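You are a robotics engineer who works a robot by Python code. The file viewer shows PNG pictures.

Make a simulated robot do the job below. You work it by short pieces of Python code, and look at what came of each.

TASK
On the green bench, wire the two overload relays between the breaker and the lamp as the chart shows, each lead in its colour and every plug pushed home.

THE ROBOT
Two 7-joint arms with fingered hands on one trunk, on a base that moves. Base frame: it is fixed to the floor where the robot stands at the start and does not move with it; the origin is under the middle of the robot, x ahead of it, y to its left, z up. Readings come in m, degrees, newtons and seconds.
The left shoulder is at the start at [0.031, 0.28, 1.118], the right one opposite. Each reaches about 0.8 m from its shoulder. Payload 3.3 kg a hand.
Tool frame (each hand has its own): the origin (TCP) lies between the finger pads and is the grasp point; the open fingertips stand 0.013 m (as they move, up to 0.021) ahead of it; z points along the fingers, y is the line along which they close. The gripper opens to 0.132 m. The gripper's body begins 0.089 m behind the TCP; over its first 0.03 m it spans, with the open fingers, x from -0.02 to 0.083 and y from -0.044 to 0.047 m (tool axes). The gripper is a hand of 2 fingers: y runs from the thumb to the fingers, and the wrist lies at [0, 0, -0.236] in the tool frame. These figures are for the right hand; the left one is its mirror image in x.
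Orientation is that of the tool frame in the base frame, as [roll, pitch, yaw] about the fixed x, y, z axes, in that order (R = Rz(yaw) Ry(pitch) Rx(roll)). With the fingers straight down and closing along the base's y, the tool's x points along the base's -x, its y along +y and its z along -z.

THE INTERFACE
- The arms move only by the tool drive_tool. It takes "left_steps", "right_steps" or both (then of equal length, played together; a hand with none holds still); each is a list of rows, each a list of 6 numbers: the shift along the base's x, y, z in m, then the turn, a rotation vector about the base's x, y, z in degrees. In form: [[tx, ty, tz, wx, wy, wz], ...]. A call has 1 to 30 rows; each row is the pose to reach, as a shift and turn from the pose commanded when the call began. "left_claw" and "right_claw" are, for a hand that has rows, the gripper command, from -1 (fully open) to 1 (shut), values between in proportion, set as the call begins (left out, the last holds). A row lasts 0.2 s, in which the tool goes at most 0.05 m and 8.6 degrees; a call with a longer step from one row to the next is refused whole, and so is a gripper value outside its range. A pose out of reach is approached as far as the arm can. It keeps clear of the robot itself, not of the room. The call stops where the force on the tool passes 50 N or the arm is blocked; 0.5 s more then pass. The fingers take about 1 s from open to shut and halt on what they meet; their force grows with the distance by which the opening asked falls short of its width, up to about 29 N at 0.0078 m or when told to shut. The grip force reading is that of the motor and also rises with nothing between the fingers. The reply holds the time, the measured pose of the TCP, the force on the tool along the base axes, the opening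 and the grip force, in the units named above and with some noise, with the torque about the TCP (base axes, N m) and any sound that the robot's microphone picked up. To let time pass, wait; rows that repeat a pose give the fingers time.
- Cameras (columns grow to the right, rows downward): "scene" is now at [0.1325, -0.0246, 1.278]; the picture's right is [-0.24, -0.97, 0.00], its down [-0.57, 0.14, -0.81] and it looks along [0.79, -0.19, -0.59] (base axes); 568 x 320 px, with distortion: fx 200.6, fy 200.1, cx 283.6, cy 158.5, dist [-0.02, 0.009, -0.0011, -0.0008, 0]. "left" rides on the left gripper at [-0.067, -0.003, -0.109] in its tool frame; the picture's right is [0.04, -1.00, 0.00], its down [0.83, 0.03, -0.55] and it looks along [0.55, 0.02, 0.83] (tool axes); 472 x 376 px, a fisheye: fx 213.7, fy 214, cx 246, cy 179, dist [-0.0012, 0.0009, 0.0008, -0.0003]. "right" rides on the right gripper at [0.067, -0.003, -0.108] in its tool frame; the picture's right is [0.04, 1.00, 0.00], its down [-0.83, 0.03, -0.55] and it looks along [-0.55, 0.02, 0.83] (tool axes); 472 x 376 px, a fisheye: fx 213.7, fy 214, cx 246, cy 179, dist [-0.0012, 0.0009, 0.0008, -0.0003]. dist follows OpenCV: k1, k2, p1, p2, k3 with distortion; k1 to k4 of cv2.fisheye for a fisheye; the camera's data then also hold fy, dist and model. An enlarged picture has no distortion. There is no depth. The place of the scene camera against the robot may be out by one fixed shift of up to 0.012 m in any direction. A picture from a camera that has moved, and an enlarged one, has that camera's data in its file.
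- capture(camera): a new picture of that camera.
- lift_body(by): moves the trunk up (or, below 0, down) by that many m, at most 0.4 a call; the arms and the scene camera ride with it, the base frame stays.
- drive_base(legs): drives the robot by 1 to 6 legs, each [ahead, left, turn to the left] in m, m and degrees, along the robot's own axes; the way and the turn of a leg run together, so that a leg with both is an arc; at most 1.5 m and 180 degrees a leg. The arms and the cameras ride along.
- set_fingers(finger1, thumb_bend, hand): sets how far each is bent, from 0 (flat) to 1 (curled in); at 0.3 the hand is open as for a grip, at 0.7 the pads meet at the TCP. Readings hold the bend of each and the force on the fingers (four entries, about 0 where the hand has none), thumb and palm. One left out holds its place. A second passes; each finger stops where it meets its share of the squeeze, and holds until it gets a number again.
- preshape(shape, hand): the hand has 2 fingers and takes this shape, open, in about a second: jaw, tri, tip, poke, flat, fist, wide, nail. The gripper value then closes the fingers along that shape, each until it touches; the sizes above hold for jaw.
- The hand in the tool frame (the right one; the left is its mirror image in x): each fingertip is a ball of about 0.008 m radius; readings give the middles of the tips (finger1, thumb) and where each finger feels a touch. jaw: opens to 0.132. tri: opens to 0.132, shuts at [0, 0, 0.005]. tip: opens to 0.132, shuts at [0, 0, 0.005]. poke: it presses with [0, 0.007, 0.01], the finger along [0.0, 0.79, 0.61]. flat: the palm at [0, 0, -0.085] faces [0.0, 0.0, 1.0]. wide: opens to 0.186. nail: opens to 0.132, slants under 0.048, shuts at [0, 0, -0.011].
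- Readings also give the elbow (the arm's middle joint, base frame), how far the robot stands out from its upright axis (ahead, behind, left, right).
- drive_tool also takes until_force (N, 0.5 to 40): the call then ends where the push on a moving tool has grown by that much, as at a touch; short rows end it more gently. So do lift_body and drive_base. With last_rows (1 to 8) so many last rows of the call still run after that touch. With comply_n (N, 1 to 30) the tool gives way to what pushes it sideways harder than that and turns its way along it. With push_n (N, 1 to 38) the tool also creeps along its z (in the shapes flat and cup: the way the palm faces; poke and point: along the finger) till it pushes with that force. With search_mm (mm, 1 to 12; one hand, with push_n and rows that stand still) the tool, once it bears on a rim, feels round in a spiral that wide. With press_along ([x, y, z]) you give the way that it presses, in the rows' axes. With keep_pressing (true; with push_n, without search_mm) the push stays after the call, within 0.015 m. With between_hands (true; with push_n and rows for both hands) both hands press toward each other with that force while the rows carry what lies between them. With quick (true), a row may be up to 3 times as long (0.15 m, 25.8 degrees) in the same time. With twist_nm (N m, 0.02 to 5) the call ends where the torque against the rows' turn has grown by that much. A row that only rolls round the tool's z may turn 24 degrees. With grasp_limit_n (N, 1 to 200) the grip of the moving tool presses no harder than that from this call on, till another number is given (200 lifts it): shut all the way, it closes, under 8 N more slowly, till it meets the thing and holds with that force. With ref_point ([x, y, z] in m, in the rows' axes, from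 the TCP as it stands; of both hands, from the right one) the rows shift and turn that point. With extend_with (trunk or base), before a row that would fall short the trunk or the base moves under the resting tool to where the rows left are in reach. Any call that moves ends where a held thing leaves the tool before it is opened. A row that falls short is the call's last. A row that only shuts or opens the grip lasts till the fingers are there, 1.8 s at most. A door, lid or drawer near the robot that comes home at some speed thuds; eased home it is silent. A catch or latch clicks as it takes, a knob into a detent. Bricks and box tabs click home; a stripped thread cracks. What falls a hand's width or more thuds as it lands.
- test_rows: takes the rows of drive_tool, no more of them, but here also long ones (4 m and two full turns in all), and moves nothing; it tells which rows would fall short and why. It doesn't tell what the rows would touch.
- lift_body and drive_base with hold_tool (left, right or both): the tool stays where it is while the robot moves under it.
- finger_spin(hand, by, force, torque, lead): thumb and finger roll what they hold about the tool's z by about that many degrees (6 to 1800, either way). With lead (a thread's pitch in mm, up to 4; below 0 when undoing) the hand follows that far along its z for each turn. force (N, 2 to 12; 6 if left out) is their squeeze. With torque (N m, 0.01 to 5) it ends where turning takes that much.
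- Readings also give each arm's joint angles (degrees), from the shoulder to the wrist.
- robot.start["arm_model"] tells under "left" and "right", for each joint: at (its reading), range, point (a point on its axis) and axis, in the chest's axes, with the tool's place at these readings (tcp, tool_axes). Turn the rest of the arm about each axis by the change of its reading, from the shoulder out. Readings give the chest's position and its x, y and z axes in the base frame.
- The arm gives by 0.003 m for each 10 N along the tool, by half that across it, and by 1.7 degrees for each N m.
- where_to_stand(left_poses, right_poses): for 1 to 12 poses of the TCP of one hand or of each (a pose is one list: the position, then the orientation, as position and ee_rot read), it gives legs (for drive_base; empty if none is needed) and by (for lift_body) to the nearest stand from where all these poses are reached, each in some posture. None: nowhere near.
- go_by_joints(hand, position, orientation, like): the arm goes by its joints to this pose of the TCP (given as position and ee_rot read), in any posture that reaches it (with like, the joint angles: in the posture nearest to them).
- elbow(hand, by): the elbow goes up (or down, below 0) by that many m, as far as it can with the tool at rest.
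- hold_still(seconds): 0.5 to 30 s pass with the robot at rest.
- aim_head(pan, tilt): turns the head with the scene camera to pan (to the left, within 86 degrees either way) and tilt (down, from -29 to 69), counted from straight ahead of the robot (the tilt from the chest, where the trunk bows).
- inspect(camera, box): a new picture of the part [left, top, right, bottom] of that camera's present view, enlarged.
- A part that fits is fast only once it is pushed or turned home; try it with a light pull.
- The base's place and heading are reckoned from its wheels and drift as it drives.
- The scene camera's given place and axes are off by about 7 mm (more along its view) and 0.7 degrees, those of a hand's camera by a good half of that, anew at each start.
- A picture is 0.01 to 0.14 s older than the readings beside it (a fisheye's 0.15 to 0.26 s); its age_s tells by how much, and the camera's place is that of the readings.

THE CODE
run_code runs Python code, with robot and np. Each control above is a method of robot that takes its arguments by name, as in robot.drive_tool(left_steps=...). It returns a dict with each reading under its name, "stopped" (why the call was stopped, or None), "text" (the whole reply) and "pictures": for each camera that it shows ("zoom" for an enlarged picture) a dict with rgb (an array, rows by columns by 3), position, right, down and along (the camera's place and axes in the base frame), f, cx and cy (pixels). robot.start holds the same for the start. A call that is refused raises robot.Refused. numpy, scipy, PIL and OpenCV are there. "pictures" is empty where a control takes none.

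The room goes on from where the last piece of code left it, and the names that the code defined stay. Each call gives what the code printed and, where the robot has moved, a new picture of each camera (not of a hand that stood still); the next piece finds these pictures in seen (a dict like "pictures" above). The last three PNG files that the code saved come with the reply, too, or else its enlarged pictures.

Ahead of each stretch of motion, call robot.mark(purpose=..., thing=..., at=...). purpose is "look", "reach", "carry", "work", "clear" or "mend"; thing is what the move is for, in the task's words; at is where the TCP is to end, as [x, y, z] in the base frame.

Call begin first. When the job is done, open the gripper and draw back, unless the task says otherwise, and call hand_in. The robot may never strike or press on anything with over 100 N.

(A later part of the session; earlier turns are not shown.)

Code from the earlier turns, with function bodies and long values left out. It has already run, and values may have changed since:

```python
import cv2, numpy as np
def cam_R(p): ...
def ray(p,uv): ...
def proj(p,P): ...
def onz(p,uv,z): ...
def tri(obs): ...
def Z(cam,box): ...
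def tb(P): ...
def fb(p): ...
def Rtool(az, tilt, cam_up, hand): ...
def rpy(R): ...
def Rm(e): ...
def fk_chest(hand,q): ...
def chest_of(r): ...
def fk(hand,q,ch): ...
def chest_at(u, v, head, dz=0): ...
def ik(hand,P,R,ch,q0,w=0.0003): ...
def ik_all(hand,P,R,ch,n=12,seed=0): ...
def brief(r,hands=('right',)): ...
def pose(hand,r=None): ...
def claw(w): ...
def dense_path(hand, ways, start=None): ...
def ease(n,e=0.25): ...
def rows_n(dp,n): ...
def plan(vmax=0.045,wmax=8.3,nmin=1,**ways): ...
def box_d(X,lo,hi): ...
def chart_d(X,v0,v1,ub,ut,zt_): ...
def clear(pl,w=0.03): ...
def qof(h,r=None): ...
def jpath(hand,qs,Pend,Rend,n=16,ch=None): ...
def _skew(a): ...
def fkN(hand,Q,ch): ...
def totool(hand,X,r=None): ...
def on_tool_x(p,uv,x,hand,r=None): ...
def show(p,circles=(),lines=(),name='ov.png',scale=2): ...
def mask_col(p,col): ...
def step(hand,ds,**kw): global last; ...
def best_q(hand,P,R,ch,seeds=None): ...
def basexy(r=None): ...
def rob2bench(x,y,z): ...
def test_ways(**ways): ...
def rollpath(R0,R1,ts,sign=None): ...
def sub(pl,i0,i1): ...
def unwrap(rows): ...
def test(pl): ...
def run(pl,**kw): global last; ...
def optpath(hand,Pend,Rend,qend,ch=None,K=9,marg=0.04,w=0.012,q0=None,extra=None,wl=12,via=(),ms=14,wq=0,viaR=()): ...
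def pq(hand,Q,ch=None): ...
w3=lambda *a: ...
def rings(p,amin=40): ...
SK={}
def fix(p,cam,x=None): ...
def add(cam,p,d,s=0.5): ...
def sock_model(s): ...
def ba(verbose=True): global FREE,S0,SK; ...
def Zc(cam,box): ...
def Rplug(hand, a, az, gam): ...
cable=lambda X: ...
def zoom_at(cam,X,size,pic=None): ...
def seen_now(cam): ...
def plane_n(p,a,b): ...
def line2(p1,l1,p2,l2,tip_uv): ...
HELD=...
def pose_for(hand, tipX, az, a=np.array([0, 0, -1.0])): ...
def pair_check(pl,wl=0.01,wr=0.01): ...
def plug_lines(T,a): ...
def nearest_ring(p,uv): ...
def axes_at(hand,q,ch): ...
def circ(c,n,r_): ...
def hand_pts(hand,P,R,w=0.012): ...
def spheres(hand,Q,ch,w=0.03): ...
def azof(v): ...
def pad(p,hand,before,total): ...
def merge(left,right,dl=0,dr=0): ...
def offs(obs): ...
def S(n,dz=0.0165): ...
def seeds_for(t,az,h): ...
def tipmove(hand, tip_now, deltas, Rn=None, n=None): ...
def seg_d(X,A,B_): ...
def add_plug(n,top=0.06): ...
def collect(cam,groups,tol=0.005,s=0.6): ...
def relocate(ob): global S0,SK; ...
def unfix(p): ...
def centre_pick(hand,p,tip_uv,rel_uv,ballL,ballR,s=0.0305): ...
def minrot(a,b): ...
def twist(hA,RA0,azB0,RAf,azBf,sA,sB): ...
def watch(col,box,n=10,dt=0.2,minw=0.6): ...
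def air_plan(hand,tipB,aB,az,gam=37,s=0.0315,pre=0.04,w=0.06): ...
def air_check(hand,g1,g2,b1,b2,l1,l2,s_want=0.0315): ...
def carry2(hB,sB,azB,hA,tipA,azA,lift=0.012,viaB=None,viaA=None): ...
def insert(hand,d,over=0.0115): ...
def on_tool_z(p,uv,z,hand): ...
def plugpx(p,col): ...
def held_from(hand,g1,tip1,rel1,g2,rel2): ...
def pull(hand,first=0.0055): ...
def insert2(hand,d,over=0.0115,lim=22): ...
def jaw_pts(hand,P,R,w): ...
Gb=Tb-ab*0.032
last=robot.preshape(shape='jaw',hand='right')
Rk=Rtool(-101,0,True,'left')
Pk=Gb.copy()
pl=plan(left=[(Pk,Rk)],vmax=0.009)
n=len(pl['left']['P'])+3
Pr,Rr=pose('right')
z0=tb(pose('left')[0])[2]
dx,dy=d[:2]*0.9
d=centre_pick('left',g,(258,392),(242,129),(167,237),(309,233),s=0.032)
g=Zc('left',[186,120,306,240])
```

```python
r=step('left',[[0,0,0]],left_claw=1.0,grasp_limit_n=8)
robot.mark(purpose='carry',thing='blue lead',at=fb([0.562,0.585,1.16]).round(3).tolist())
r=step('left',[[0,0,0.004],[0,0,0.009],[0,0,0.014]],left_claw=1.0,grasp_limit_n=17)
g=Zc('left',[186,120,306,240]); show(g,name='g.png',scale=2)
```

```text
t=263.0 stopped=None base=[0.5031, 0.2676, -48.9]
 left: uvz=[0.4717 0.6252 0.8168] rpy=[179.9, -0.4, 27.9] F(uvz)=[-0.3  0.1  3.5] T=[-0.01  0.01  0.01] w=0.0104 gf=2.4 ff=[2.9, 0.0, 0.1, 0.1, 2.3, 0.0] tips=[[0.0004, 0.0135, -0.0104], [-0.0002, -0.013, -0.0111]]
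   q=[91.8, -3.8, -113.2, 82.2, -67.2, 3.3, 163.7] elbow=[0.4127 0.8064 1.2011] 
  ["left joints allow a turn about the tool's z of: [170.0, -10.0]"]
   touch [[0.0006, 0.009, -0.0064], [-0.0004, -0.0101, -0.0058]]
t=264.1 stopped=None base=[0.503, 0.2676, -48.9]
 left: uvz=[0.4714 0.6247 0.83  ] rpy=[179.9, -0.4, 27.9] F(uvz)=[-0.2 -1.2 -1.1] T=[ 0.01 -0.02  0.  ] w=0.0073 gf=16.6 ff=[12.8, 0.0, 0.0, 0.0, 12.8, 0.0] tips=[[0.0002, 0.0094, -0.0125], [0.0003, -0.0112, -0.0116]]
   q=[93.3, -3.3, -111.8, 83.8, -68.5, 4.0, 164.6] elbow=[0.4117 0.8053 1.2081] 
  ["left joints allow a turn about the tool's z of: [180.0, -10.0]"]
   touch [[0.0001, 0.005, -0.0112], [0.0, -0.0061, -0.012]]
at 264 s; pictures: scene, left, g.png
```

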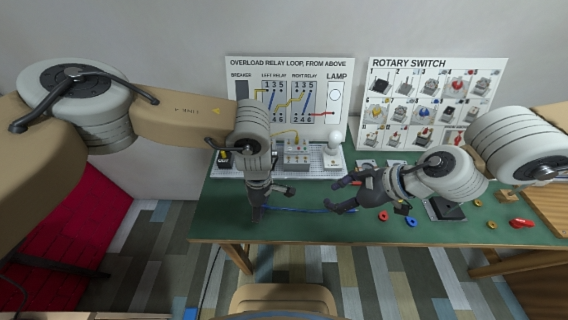

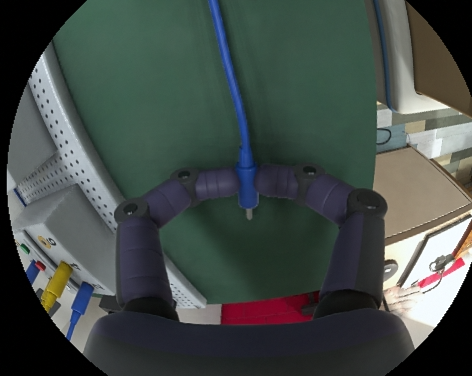

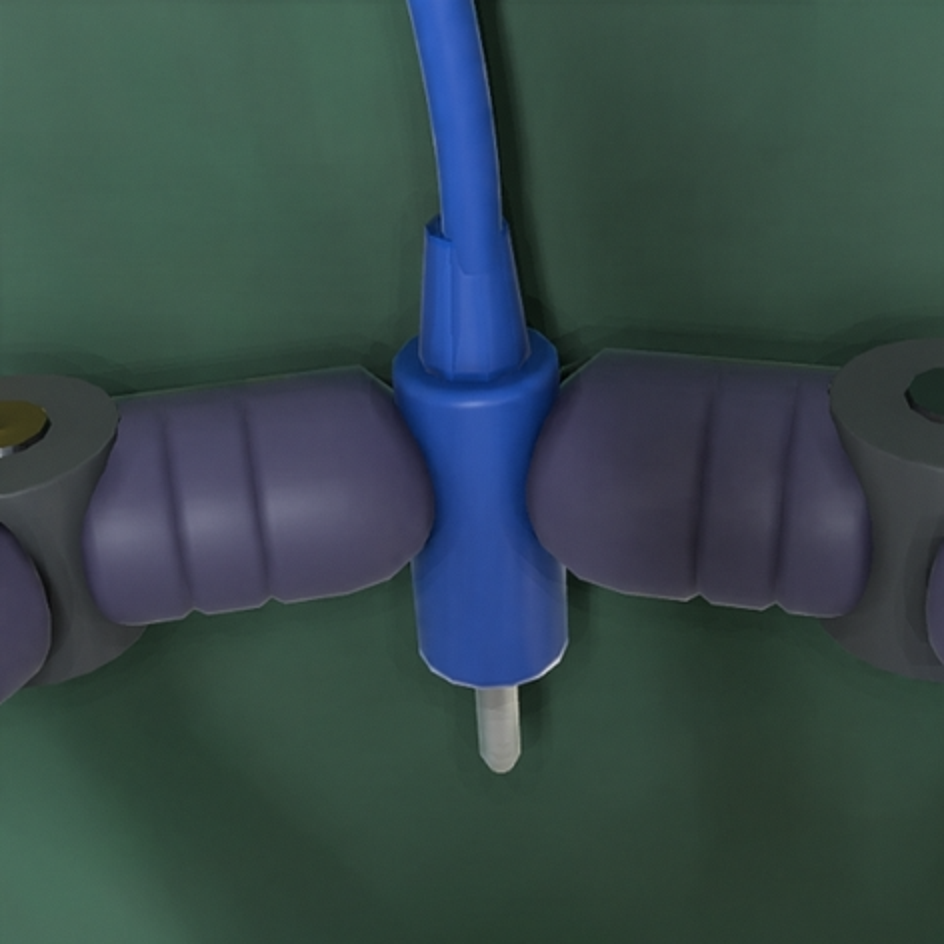

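```python
tt=on_tool_z(g,[(250,385),(233,115)],-0.0095,'left'); print(tt,np.linalg.norm(tt[0]-tt[1]))
a_=(tt[0]-tt[1])/np.linalg.norm(tt[0]-tt[1]); HELD['left']=dict(tip=tt[0],a=a_); print(HELD['left'])
HELD['right']=dict(tip=w3(0.0188,0,0.029),a=w3(0.6,0,0.8))
ch=chest_of(last); P,R=pose('left')
Phang=fb([0.565,0.578,1.16])
Q,c=optpath('left',Phang,None,w3(100,35,-70,118,-50,-15,100),K=8,wq=0.03,via=[(1,P+fb([0.003,-0.003,0.04]),100),(5,fb([0.545,0.565,1.04]),w3(60,100,30))],viaR=[(1,R,10)],ms=10); Pq,Rq=pq('left',Q)
wL=jpath('left',Q,Phang,Rq[-1],n=16)
pl=plan(left=wL,vmax=0.022,wmax=6); test(pl); clear(pl,0.008)
Pr,Rr=pose('right'); n=len(pl['left']['P'])
pair_check({'right':dict(P=[Pr]*n,R=[Rr]*n),'left':pl['left']},0.008,0.028)
```

```text
[[ 0.0312 -0.0003 -0.0095]
 [-0.0185  0.0001 -0.0095]] 0.04967089721499783
{'tip': array([ 0.0312, -0.0003, -0.0095]), 'a': array([ 1.   , -0.008, -0.   ])}
[  96.   -2. -106.   84.  -74.    7.  163.] [0.475 0.622 0.87 ] z [ 0.   -0.01 -1.  ] cam [-0.2  -0.98  0.01] elb [0.41 0.81 1.23]
[  99.    1. -101.   86.  -74.    6.  158.] [0.491 0.608 0.911] z [ 0.05 -0.1  -0.99] cam [-0.28 -0.96  0.08] elb [0.41 0.83 1.24]
[101.   6. -95.  90. -73.   5. 151.] [0.51  0.592 0.953] z [ 0.12 -0.22 -0.97] cam [-0.4  -0.9   0.16] elb [0.41 0.85 1.26]
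[102.  11. -90.  94. -69.   2. 143.] [0.528 0.576 0.996] z [ 0.2  -0.35 -0.91] cam [-0.54 -0.82  0.2 ] elb [0.41 0.88 1.27]
[102.  16. -85.  99. -65.  -2. 134.] [0.544 0.565 1.039] z [ 0.29 -0.48 -0.83] cam [-0.67 -0.72  0.18] elb [0.4  0.9  1.27]
[102.  22. -81. 104. -61.  -5. 124.] [0.554 0.565 1.08 ] z [ 0.37 -0.57 -0.73] cam [-0.77 -0.63  0.1 ] elb [0.4  0.93 1.27]
[101.  28. -77. 110. -57.  -9. 114.] [0.561 0.57  1.12 ] z [ 0.44 -0.65 -0.62] cam [-0.84 -0.55 -0.02] elb [0.39 0.96 1.26]
[ 99.  33. -73. 115. -53. -13. 105.] [0.565 0.578 1.16 ] z [ 0.51 -0.7  -0.5 ] cam [-0.85 -0.5  -0.18] elb [0.37 0.98 1.26]
27 rows: ['every row is in reach', 'left fingertips at the last pose, as now bent (base frame): [[0.805, -0.072, 1.175], [0.812, -0.062, 1.157]]']
left clear {'bench': (0.008, 0, 0), 'arch3': (0.059, 5, 4)}
hand gap, relief distance, cord needed: [(0.068, 0.186, 0.234), (0.074, 0.171, 0.214), (0.09, 0.147, 0.182), (0.102, 0.134, 0.16), (0.111, 0.131, 0.15), (0.123, 0.135, 0.151), (0.137, 0.145, 0.159), (0.151, 0.161, 0.174), (0.157, 0.18, 0.192), (0.167, 0.199, 0.211), (0.18, 0.22, 0.23), (0.192, 0.237, 0.246), (0.202, 0.249, 0.257), (0.207, 0.256, 0.263)]
at 264 s; pictures: scene
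```

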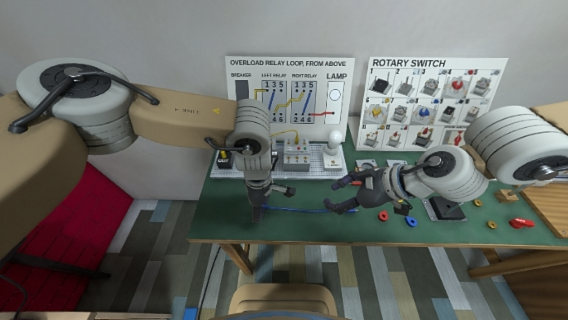

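```python
r=run(pl)
last=robot.hold_still(seconds=12)
Xg=fb([0.507,0.55,0.935])
for i in range(3):
    if i: last=robot.hold_still(seconds=0.5)
    gs=zoom_at('scene',Xg,0.08); gr=zoom_at('right',Xg,0.09)
    print(last['time'],np.round(plugpx(gs,'blue')),np.round(plugpx(gr,'blue')))
show(gs,name='s.png',scale=2); show(gr,name='g.png',scale=2)
```

```text
t=270.4 stopped=None base=[0.503, 0.2676, -48.9]
 left: uvz=[0.5646 0.5776 1.1604] rpy=[120.5, -10.0, -21.0] F(uvz)=[-0.8 -0.1 -0.6] T=[0.01 0.01 0.  ] w=0.0071 gf=17.2 ff=[12.1, 0.0, 0.0, 0.0, 12.4, 0.0] tips=[[0.0002, 0.0094, -0.0125], [0.0003, -0.0112, -0.0116]]
   q=[113.0, 34.1, -91.1, 116.5, -39.7, -10.2, 109.9] elbow=[0.3569 0.9847 1.3046] 
  ["left joints allow a turn about the tool's z of: [290.0, -60.0]"]
   touch left [[-0.0007, 0.0048, -0.01], [0.0005, -0.0059, -0.0112]]
282.5 [308. 139.] [209. 302.]
283.0 [308. 139.] [209. 302.]
283.5 [308. 139.] [209. 302.]
at 284 s; pictures: scene, left, s.png, g.png
```

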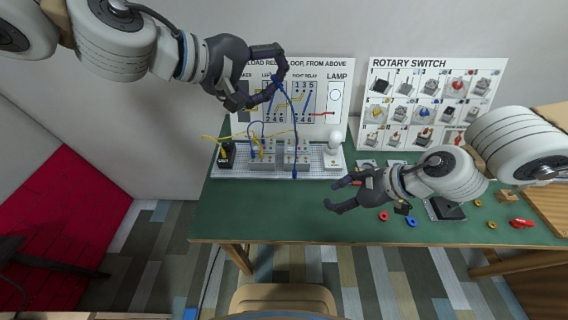

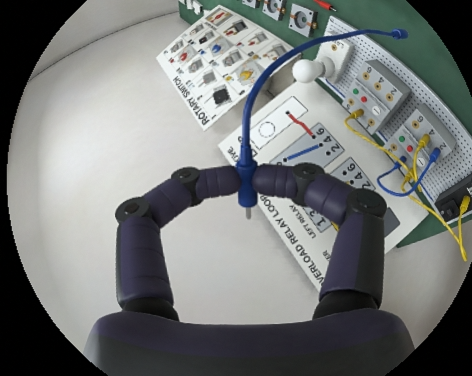

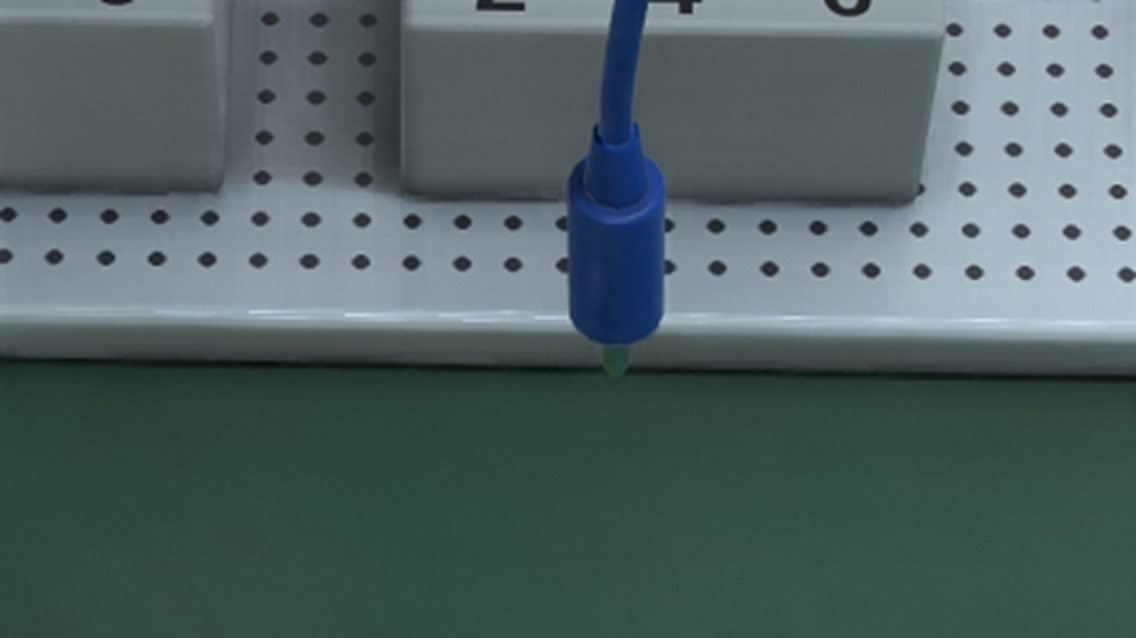

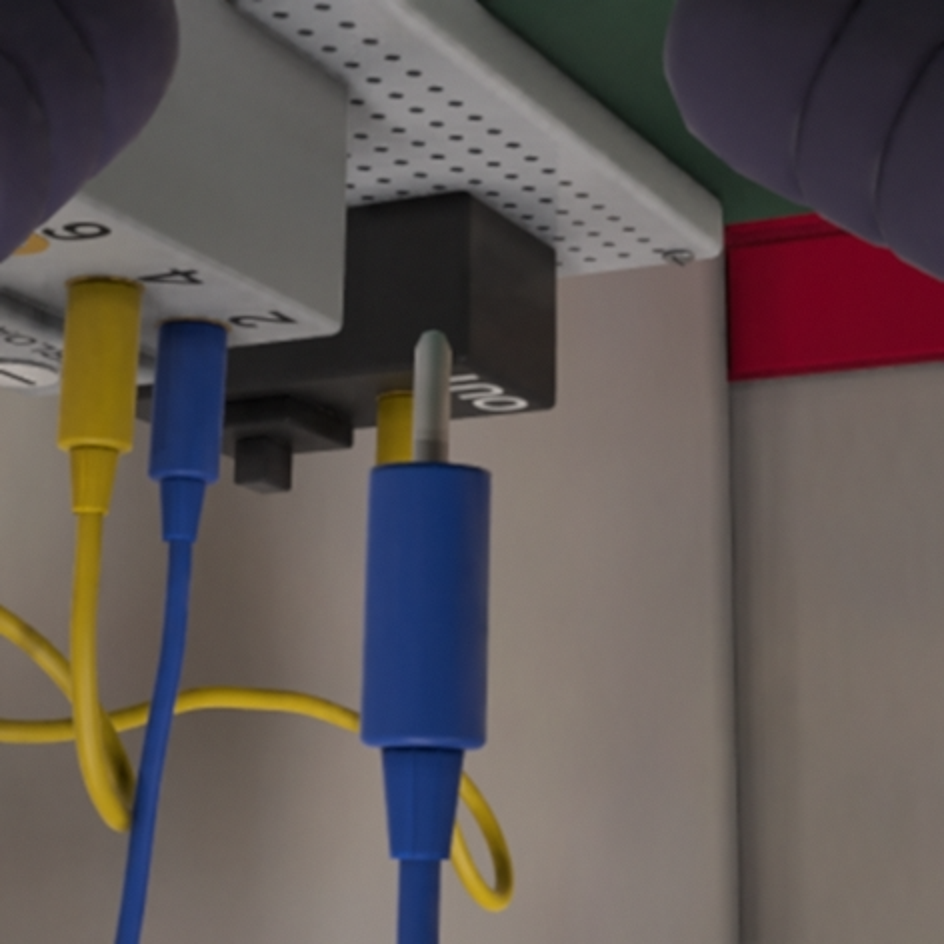

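```python
tipB,r1=tri([(gr,(216.5,165)),(gs,(307.5,187))]); relB,r2=tri([(gr,(209,429)),(gs,(308,67))])
aB=(tipB-relB)/np.linalg.norm(tipB-relB); print(tb(tipB),r1,tb(relB),r2,np.linalg.norm(tipB-relB),tb(aB))
azB=65
GB=tipB-aB*0.0315; RB=Rplug('right',aB,azB,37); PB=GB-RB@np.array([0,0,0.003])
hB=fb([np.cos(np.radians(azB)),np.sin(np.radians(azB)),0])
wB=[(PB-hB*0.035+[0,0,0.004],RB),(PB,RB)]
pl=plan(right=wB,vmax=0.018); pl['right']=pad(pl['right'],'right',0,len(pl['right']['P'])+2); clear(pl,0.028)
robot.mark(purpose='reach',thing='free plug of the blue lead',at=PB.round(3).tolist())
if max(r1.max(),r2.max())<0.002 and test(pl):
    run(pl)
    g1=Zc('right',[186,120,306,240]); g2=zoom_at('scene',GB,0.06); show(g1,name='g.png',scale=2); show(g2,name='s.png',scale=2)
```

```text
[0.5074 0.5435 0.9234] [0.0005 0.0005] [0.5087 0.5453 0.9734] [0.0006 0.0006] 0.050111880131234486 [-0.0256 -0.0366 -0.999 ]
right clear {}
10 rows: ['every row is in reach', 'right fingertips at the last pose, as now bent (base frame): [[0.738, -0.032, 0.953], [0.749, -0.076, 0.953]]']
t=286.3 stopped=None base=[0.5031, 0.2676, -48.9]
 right: uvz=[0.5066 0.5414 0.9571] rpy=[179.3, 34.7, -166.6] F(uvz)=[ 0.7 -0.1  0. ] T=[-0.   -0.04 -0.02] w=0.0279 gf=0.0 ff=[0.1, 0.0, 0.1, 0.0, 0.1, 0.0] tips=[[0.0, 0.0222, 0.0048], [0.001, -0.023, 0.0048]]
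   q=[111.3, 21.9, -117.9, 116.1, -33.4, -8.5, 28.5] elbow=[0.407  0.1996 1.2955] 
  ["right joints allow a turn about the tool's z of: [150.0, -210.0]"]
   touch right None
at 287 s; pictures: scene, right, g.png, s.png
```

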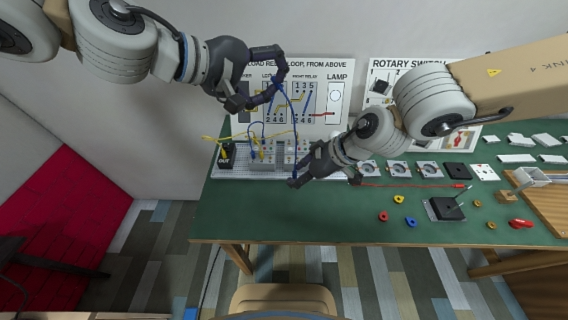

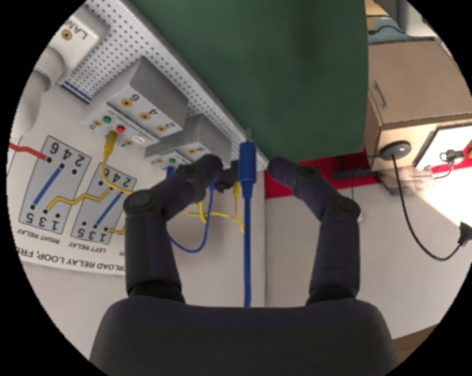

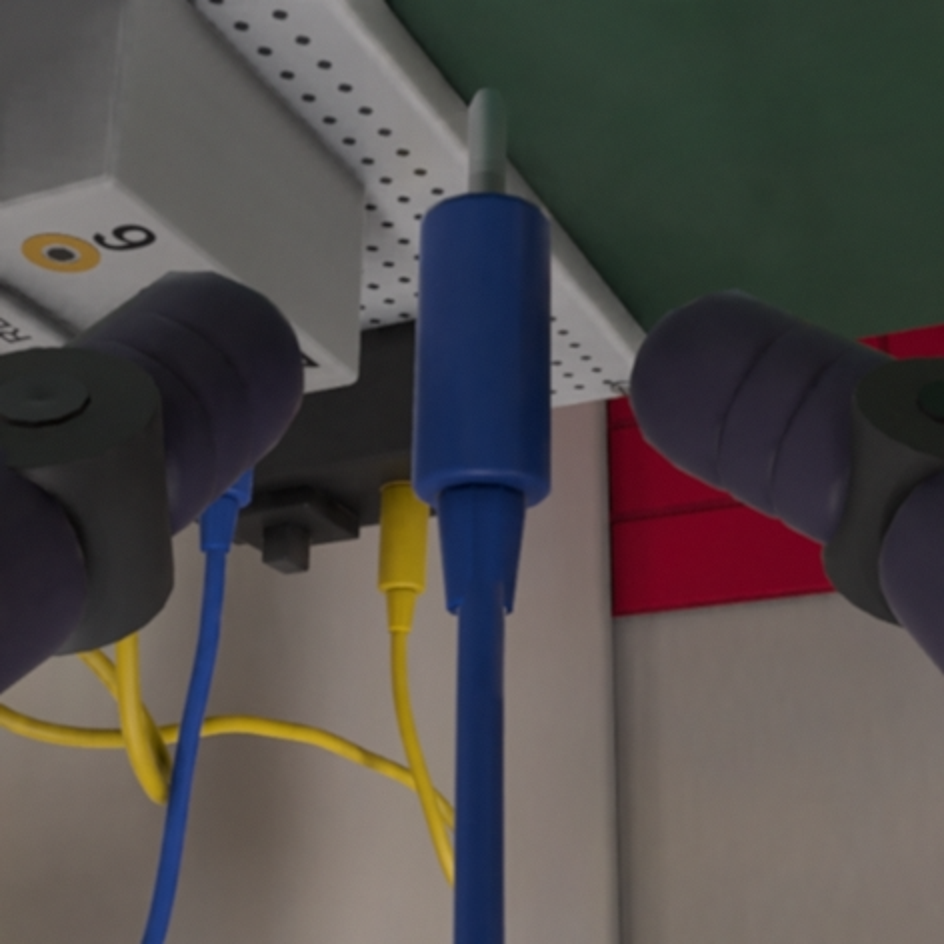

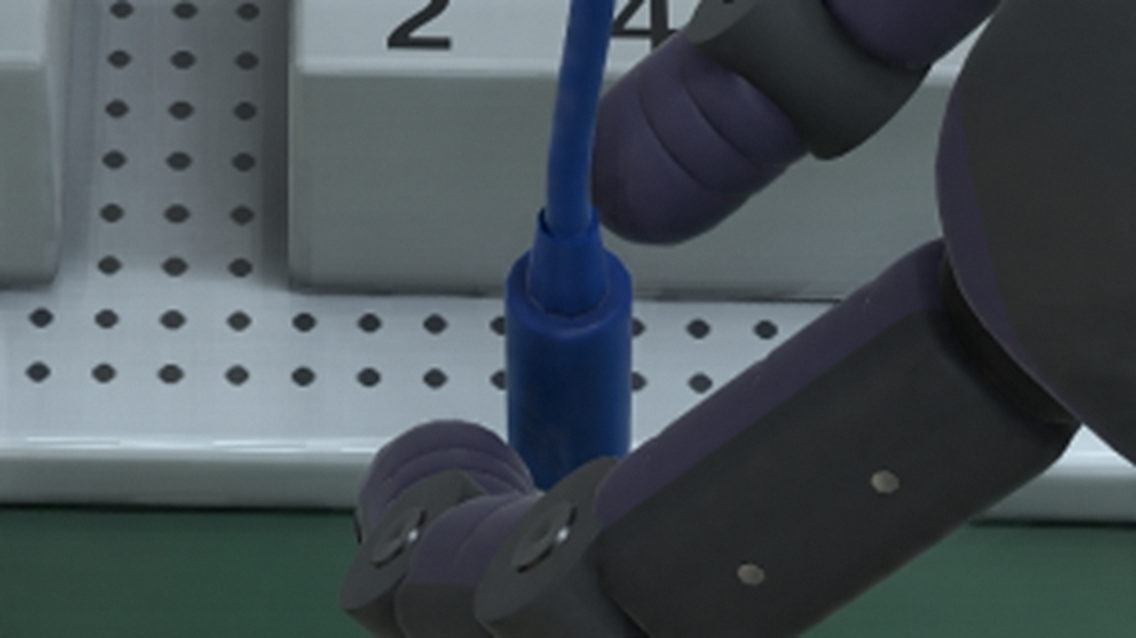

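```python
T,a,dd=air_check('right',g1,g2,[(104.5,183),(334,83)],[(361.5,193),(221,250.5)],[(243.5,44),(239.5,305)],[(284.5,215),(284.5,111)])
print(totool('right',tipB),totool('right',relB))
```

```text
balls [-0.0005 -0.0239  0.0072] [-0.0021  0.0212  0.0086] [0. 0.] [0.0005 0.0005]
tip [ 0.0175 -0.0001  0.0293] dir [ 0.609  -0.0045  0.7931] [-0.0259 -0.0422 -0.9988]
from tip 0.02919530018542324 move tool [-0.0004  0.0014 -0.0026] bench [-0.0017 -0.0004  0.0024]
[ 0.0174 -0.0002  0.029 ] [-0.0129 -0.0001 -0.0109]
at 287 s; pictures: o1.png, o2.png
```

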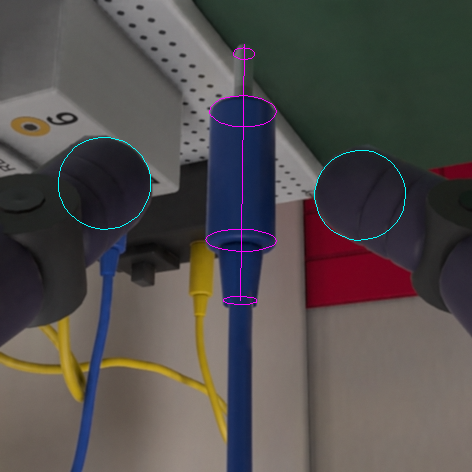

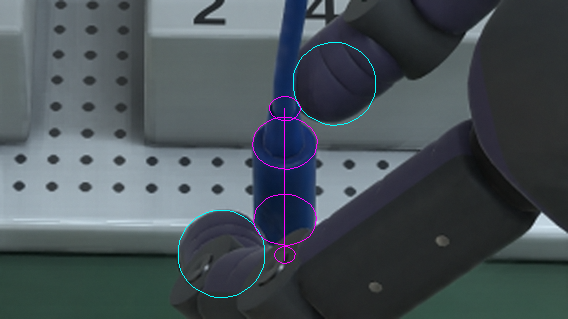

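```python
r=step('right',[dd*0.7,dd*0.7,dd*0.7])
print(totool('right',T))
r=step('right',[[0,0,0]],right_claw=1.0,grasp_limit_n=15)
g1=Zc('right',[186,120,306,240]); g2=zoom_at('scene',GB,0.06); show(g1,name='g.png',scale=2); show(g2,name='s.png',scale=2)
```

```text
t=287.4 stopped=None base=[0.503, 0.2676, -48.9]
 right: uvz=[0.5059 0.5421 0.9579] rpy=[179.3, 34.7, -166.6] F(uvz)=[-0.2  0.8  0.3] T=[-0.01  0.01  0.  ] w=0.0279 gf=0.0 ff=[0.1, 0.0, 0.0, 0.0, 0.0, 0.0] tips=[[0.0, 0.0222, 0.0048], [0.001, -0.023, 0.0048]]
   q=[111.6, 21.9, -117.8, 116.3, -33.6, -8.4, 28.9] elbow=[0.4116 0.2021 1.2986] 
  ["right joints allow a turn about the tool's z of: [150.0, -210.0]"]
   touch None
[ 0.0182 -0.0011  0.0298]
t=288.7 stopped=None base=[0.503, 0.2676, -48.9]
 right: uvz=[0.5059 0.542  0.9578] rpy=[179.3, 34.7, -166.7] F(uvz)=[-0.1  0.1 -0.1] T=[0.01 0.   0.01] w=0.0074 gf=15.2 ff=[10.2, 0.0, 0.0, 0.0, 10.2, 0.0] tips=[[-0.0001, 0.011, 0.0053], [0.0001, -0.0111, 0.0035]]
   q=[111.6, 21.9, -117.8, 116.3, -33.6, -8.4, 28.8] elbow=[0.4116 0.2021 1.2986] 
  ["right joints allow a turn about the tool's z of: [150.0, -210.0]"]
   touch [[0.0006, 0.0059, 0.0037], [0.0012, -0.0053, 0.0034]]
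at 289 s; pictures: scene, right, g.png, s.png
```

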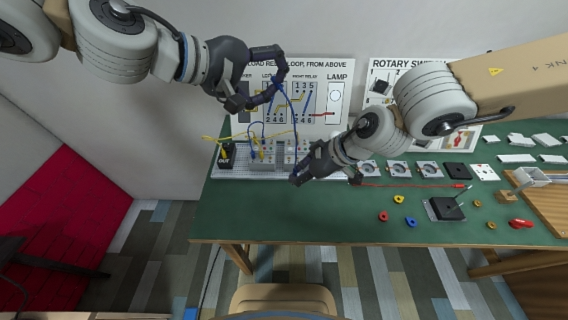

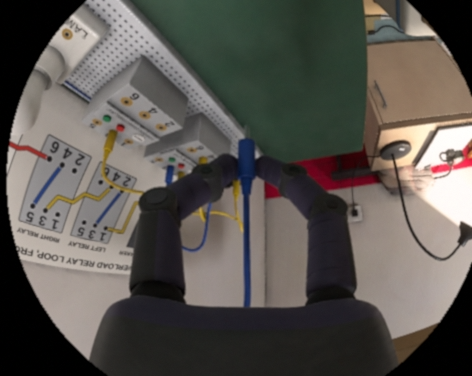

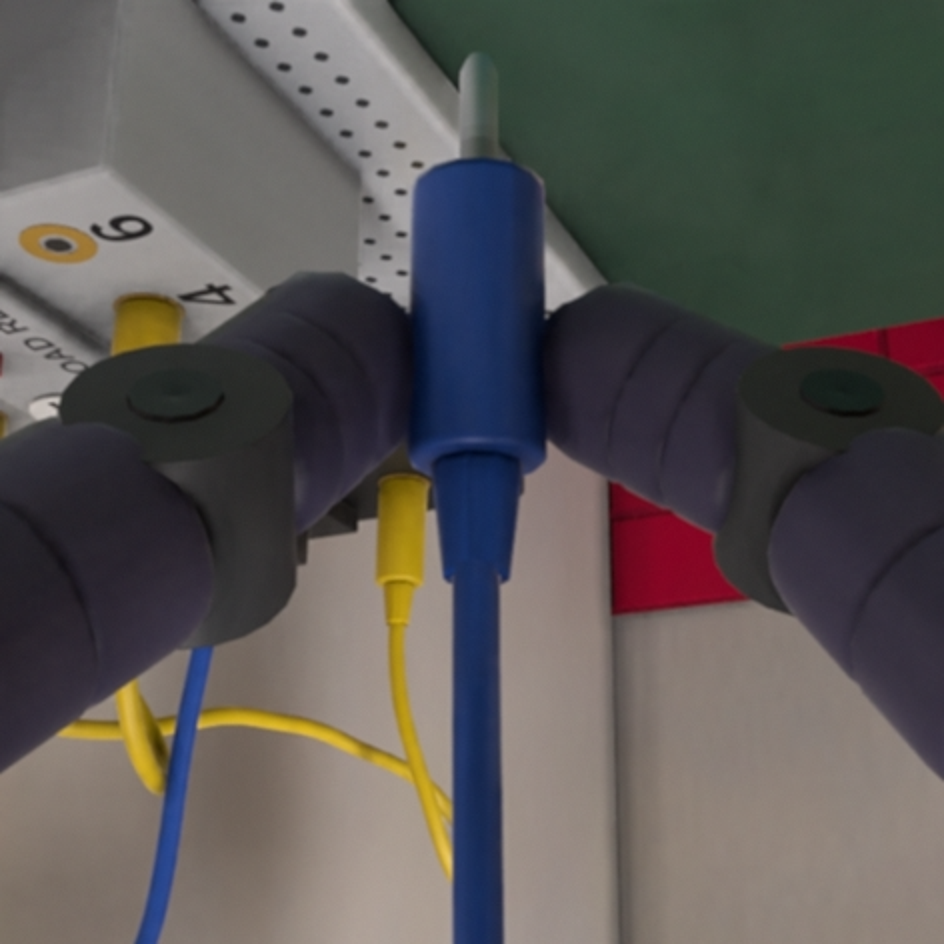

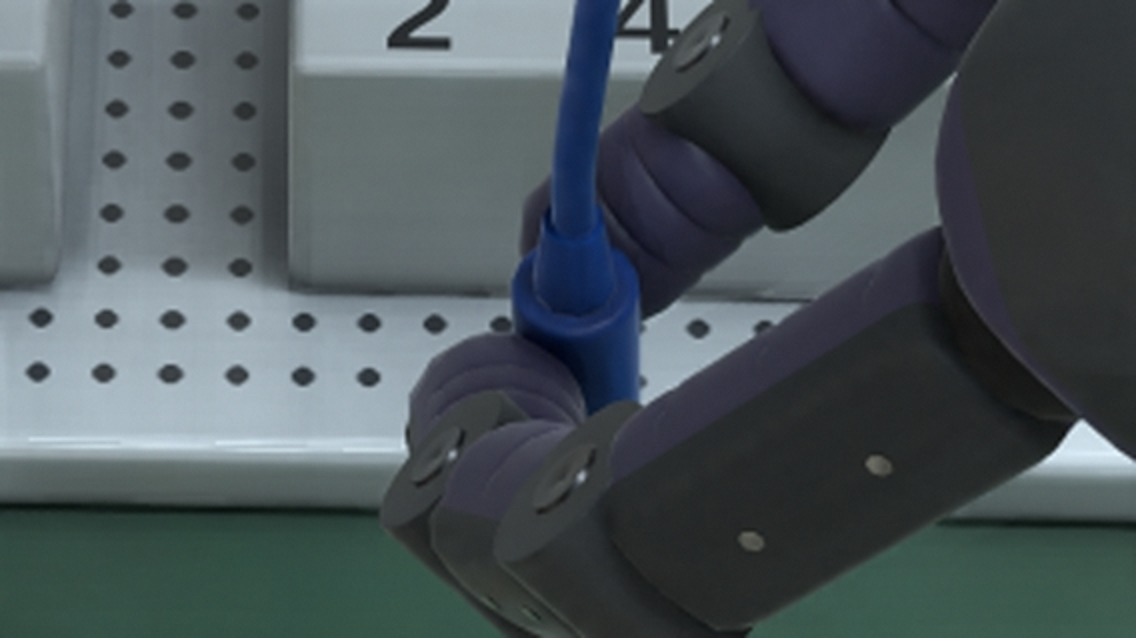

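```python
E=held_from('right',g1,(239,26),(238,289),g2,(287,112))
T,a=line2(g1,[(239,26),(238,289)],g2,[(288.5,200),(287,112)],(239,26)); print(totool('right',T),a@pose('right')[1])
a_=w3(0.607,0.0,0.795); HELD['right']=dict(tip=totool('right',T),a=a_/np.linalg.norm(a_))
tipA=fb([0.563,0.578,0.905])
wA,wB,PBf=carry2('right','R5',52,'left',tipA,-19,viaB=[[0.545,0.52,0.965],[0.61,0.505,0.962],[0.668,0.507,0.945]],viaA=[(4,fb([0.555,0.61,1.04]),w3(30,60,20))])
for dr in (0,2,4):
    pl=merge((wA,dict(vmax=0.03,wmax=7)),(wB,dict(vmax=0.015)),0,dr); print(dr,len(pl['left']['P']))
    pair_check(pl,0.008,0.009)
clear(pl,0.009); test(pl)
```

```text
rel [-0.0106  0.0004 -0.0092] [0.001 0.001] [(array([ 0.0378, -0.0007, -0.0176]), array([ 0.9851, -0.0213, -0.1705])), (array([0.0223, 0.0003, 0.0273]), array([ 0.6693, -0.0022,  0.743 ]))]
[0.0211 0.0003 0.0306] [ 0.6146 -0.0153  0.7887]
A [ 12.   7. -65.  98.  44. -13.  95.] 0.0 30
0 21
hand gap, relief distance, cord needed: [(0.108, 0.193, 0.205), (0.094, 0.173, 0.192), (0.088, 0.157, 0.185), (0.095, 0.149, 0.186), (0.083, 0.147, 0.192), (0.079, 0.149, 0.198), (0.072, 0.15, 0.202), (0.067, 0.148, 0.201), (0.062, 0.143, 0.195), (0.06, 0.138, 0.189), (0.06, 0.136, 0.187)]
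2 21
hand gap, relief distance, cord needed: [(0.11, 0.195, 0.207), (0.097, 0.177, 0.193), (0.085, 0.154, 0.177), (0.089, 0.14, 0.172), (0.082, 0.134, 0.175), (0.075, 0.133, 0.179), (0.065, 0.131, 0.181), (0.062, 0.135, 0.187), (0.061, 0.137, 0.189), (0.06, 0.138, 0.189), (0.06, 0.136, 0.187)]
4 21
hand gap, relief distance, cord needed: [(0.11, 0.195, 0.207), (0.098, 0.179, 0.195), (0.086, 0.157, 0.178), (0.085, 0.136, 0.163), (0.083, 0.124, 0.16), (0.073, 0.119, 0.162), (0.06, 0.114, 0.161), (0.056, 0.115, 0.166), (0.058, 0.125, 0.176), (0.061, 0.133, 0.184), (0.06, 0.136, 0.187)]
left clear {'Lrelay': (0.05, 20, 0), 'Rrelay': (0.049, 20, 0), 'plugL2': (0.053, 16, 4), 'arch2': (0.022, 15, 4), 'plugL4': (0.04, 16, 2), 'arch3': (0.021, 16, 2)}
right clear {'bulb': (0.031, 20, 5), 'Rrelay': (0.038, 20, 0), 'Rmid': (0.03, 20, 0), 'lamp': (0.044, 20, 3), 'plugR3': (0.005, 20, 0), 'arch3': (0.002, 18, 0)}
21 rows: ['every row is in reach', 'left fingertips at the last pose, as now bent (base frame): [[0.812, -0.07, 0.936], [0.791, -0.076, 0.936]]']
at 289 s; pictures: scene
```

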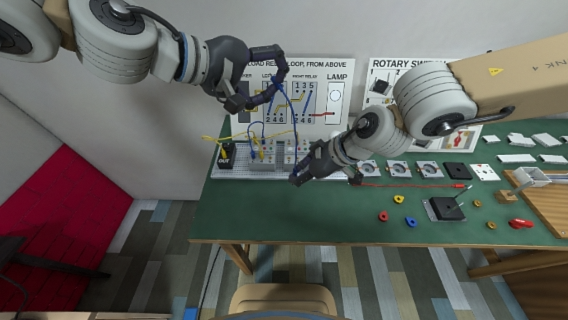

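```python
pl=merge((wA,dict(vmax=0.03,wmax=7)),(wB,dict(vmax=0.014)),0,2); n=len(pl['left']['P']); pl={h:pad(pl[h],h,0,n+2) for h in pl}
pair_check(pl,0.008,0.009)
robot.mark(purpose='carry',thing='blue lead to socket 5 of the right relay',at=PBf.round(3).tolist())
if test(pl):
    run(pl)
    Sm=SK['R5']+[0,0,0.008]
    g1=zoom_at('right',Sm,0.05); g2=zoom_at('left',Sm,0.06); show(g1,name='g.png',scale=2); show(g2,name='s.png',scale=2)
```

```text
hand gap, relief distance, cord needed: [(0.11, 0.195, 0.207), (0.097, 0.177, 0.194), (0.085, 0.154, 0.177), (0.088, 0.139, 0.171), (0.082, 0.132, 0.171), (0.074, 0.129, 0.174), (0.063, 0.125, 0.174), (0.059, 0.128, 0.179), (0.061, 0.133, 0.185), (0.06, 0.136, 0.187), (0.06, 0.136, 0.187), (0.06, 0.136, 0.187)]
23 rows: ['every row is in reach', 'left fingertips at the last pose, as now bent (base frame): [[0.812, -0.07, 0.936], [0.791, -0.076, 0.936]]']
t=293.8 stopped=None base=[0.503, 0.2676, -48.9]
 left: uvz=[0.5719 0.574  0.9363] rpy=[113.1, 89.3, 43.2] F(uvz)=[ 0.9  0.2 -0.5] T=[-0.   -0.05  0.03] w=0.0055 gf=17.3 ff=[14.3, 0.0, 0.1, 0.1, 13.4, 0.1] tips=[[-0.0003, 0.0107, -0.0111], [0.0003, -0.0112, -0.0116]]
   q=[25.4, 11.0, -85.1, 96.9, 61.1, -21.5, 102.7] elbow=[0.244  0.8706 0.9456]
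 right: uvz=[0.6788 0.5066 0.9293] rpy=[-179.9, 37.1, -178.5] F(uvz)=[-0.   1.1 -0.1] T=[ 0.01 -0.01  0.  ] w=0.0079 gf=14.8 ff=[12.8, 0.1, 0.1, 0.0, 12.7, 0.0] tips=[[-0.0001, 0.011, 0.0053], [0.0001, -0.0111, 0.0035]]
   q=[101.5, 16.9, -120.1, 76.5, -28.8, 6.6, 17.0] elbow=[0.4235 0.2253 1.248 ] 
  ["left joints allow a turn about the tool's z of: [290.0, -90.0]", "right joints allow a turn about the tool's z of: [240.0, -200.0]"]
   touch left [[-0.0006, 0.0037, -0.0073], [-0.0012, -0.0052, -0.0083]]
   touch right [[0.002, 0.0067, 0.0039], [0.0012, -0.0052, 0.0026]]
at 294 s; pictures: scene, right, left, g.png, s.png
```

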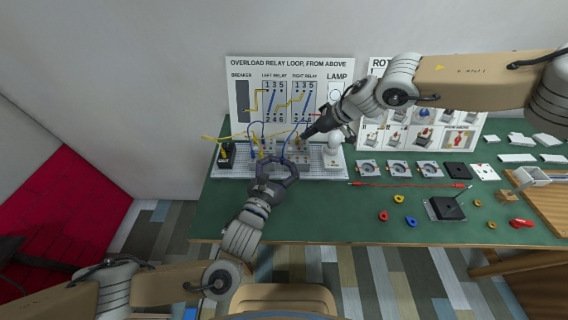

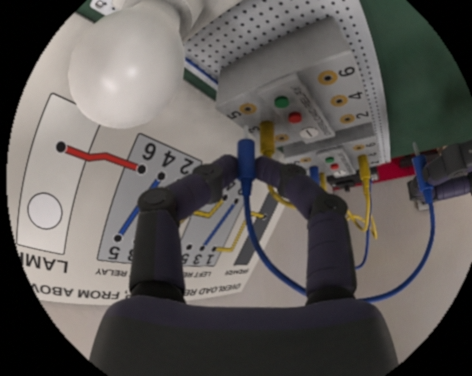

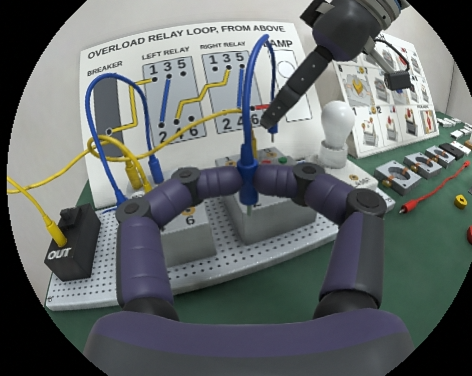

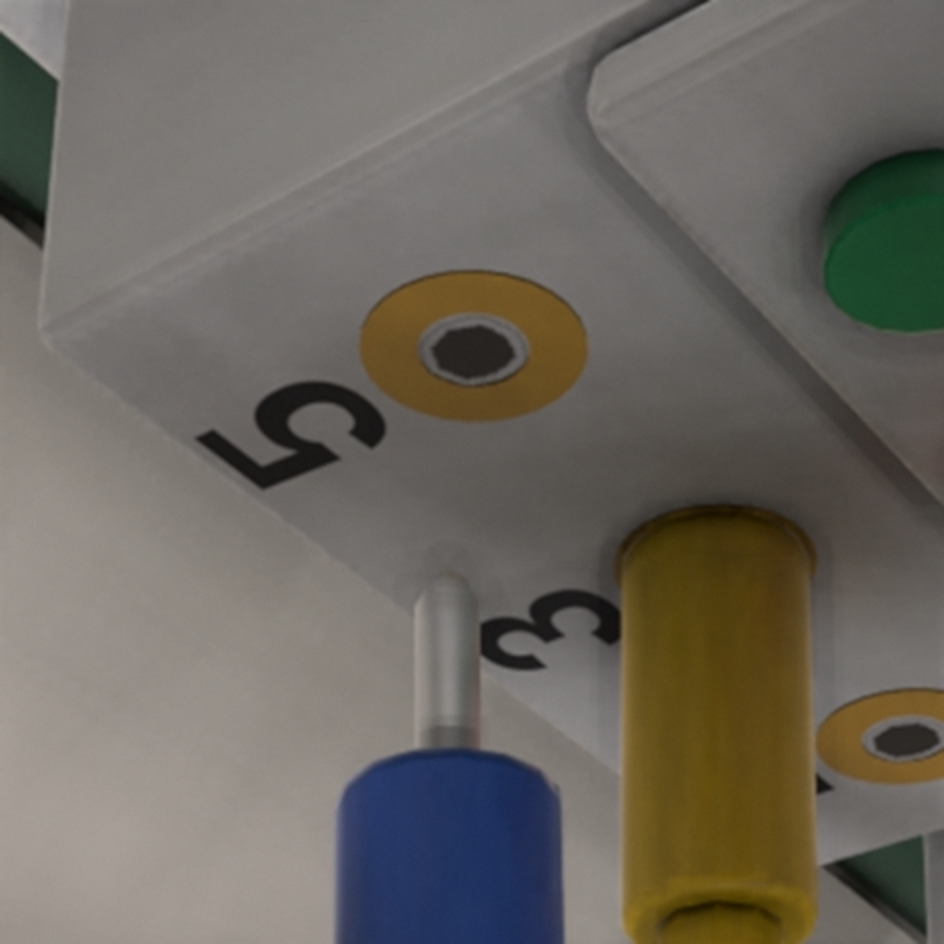

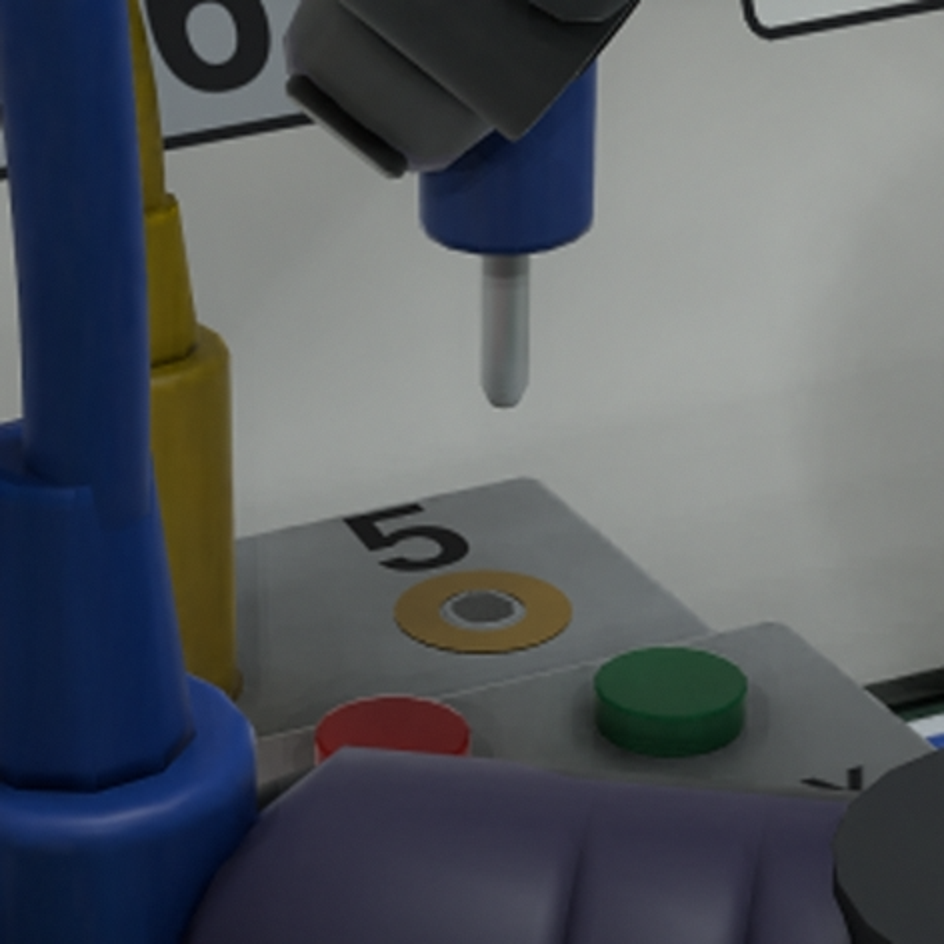

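```python
d,Sx,Tx=offs([(g1,(223,288),(237,174)),(g2,(252.5,202),(241,305))])
T,a=line2(g1,[(223,288),(224.5,470)],g2,[(252.5,202),(254,60)],(223,288)); print('axis',tb(a),'held',totool('right',Tx),a@pose('right')[1])
g4=Zc('left',[186,120,306,240]); show(g4,name='g.png',scale=2)
g5=zoom_at('right',pose('left')[0],0.07); show(g5,name='s.png',scale=2)
```

```text
socket [0.6793 0.5085 0.8781] [0.0004 0.0004] tip [0.6795 0.5068 0.8943] [0.0004 0.0004] tip-socket [ 0.0003 -0.0017  0.0161]
axis [ 0.0217 -0.0142 -0.9997] held [ 0.0207 -0.0005  0.0283] [ 0.6015 -0.0245  0.7985]
at 294 s; pictures: g.png, s.png
```

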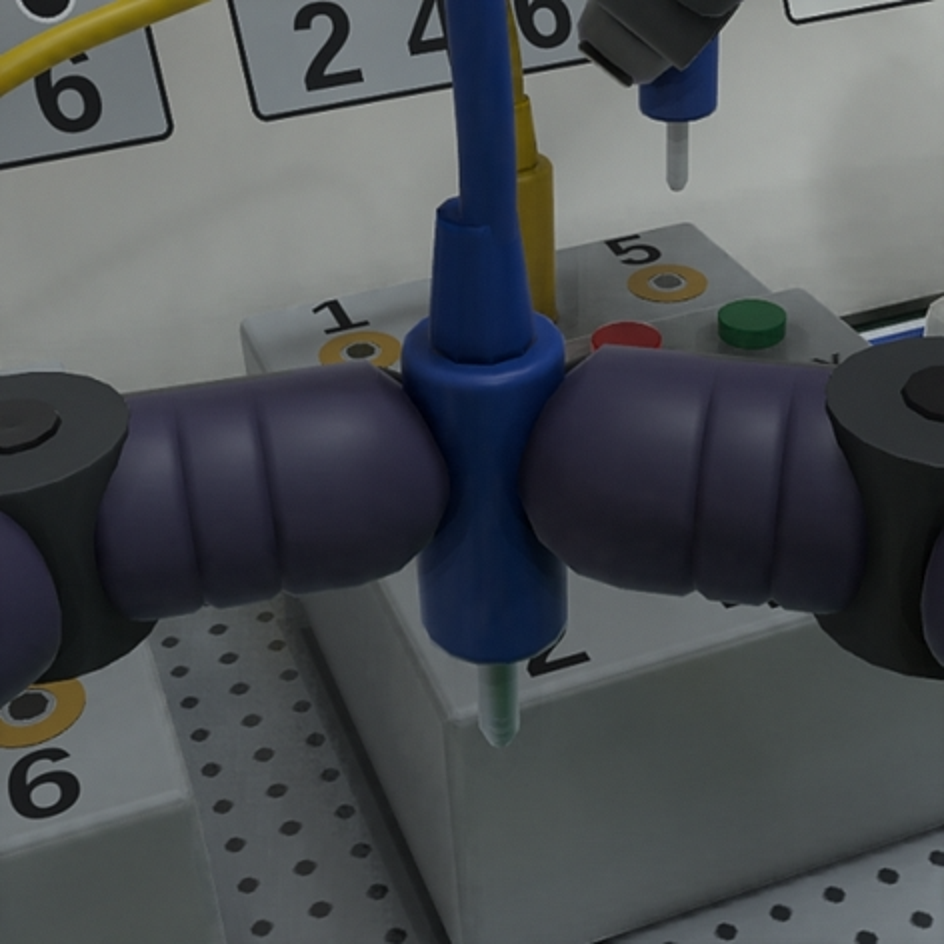

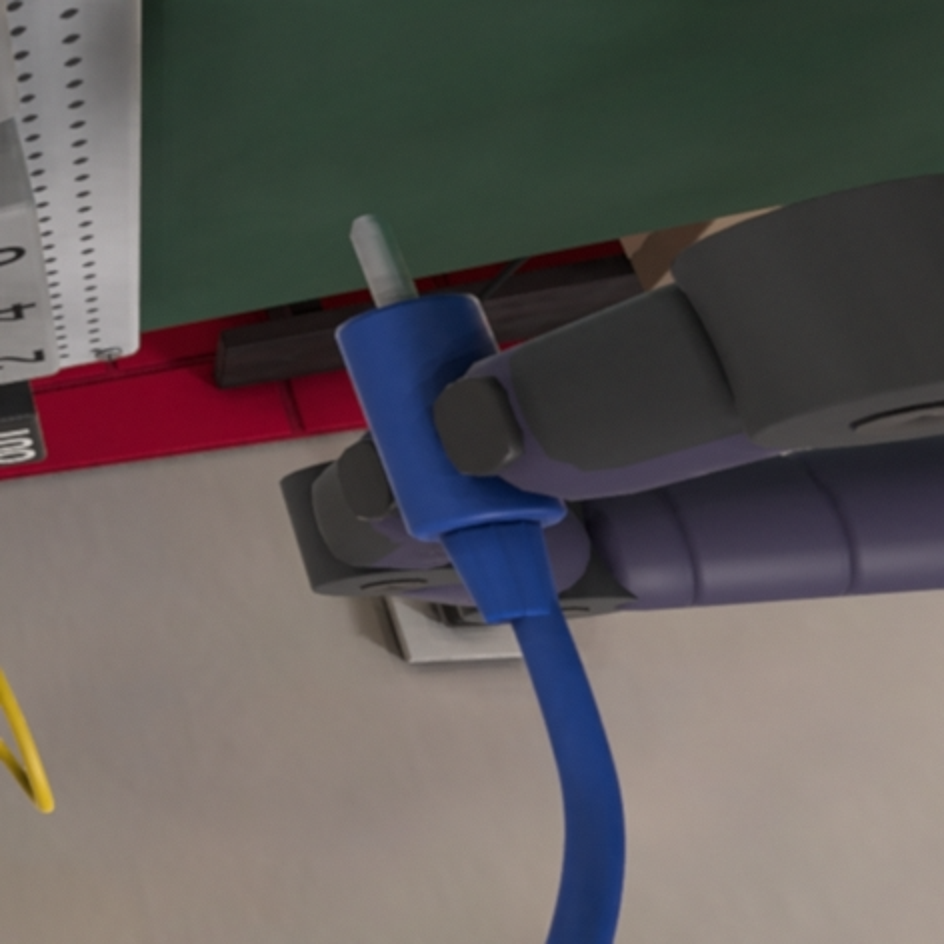

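```python
mv=w3(-d[0],-d[1],-(d[2]-0.005))
r=step('right',[mv*w3(0.7,0.7,0.4),mv*w3(1,1,0.8),mv,mv,mv,mv])
Sm=SK['R5']+[0,0,0.005]
g1=zoom_at('right',Sm,0.04); g2=zoom_at('left',Sm,0.05); show(g1,name='g.png',scale=2); show(g2,name='s.png',scale=2); print(last['left_grip_width'],last['left_touch'])
```

```text
t=295.1 stopped=None base=[0.503, 0.2676, -48.9]
 right: uvz=[0.679  0.5088 0.9185] rpy=[-179.9, 37.1, -178.5] F(uvz)=[-0.4 -0.5  0.1] T=[ 0.02  0.02 -0.01] w=0.0079 gf=15.2 ff=[12.9, 0.1, 0.1, 0.0, 12.6, 0.1] tips=[[-0.0001, 0.011, 0.0053], [0.0001, -0.0111, 0.0035]]
   q=[99.8, 16.3, -120.3, 75.6, -27.9, 5.7, 16.4] elbow=[0.4293 0.232  1.2383] 
  ["right joints allow a turn about the tool's z of: [250.0, -200.0]"]
   touch [[0.0012, 0.0057, 0.0033], [0.0016, -0.0051, 0.0034]]
0.0055 [[-0.0001, 0.0039, -0.0067], [-0.0015, -0.0064, -0.0087]]
at 295 s; pictures: scene, right, g.png, s.png
```

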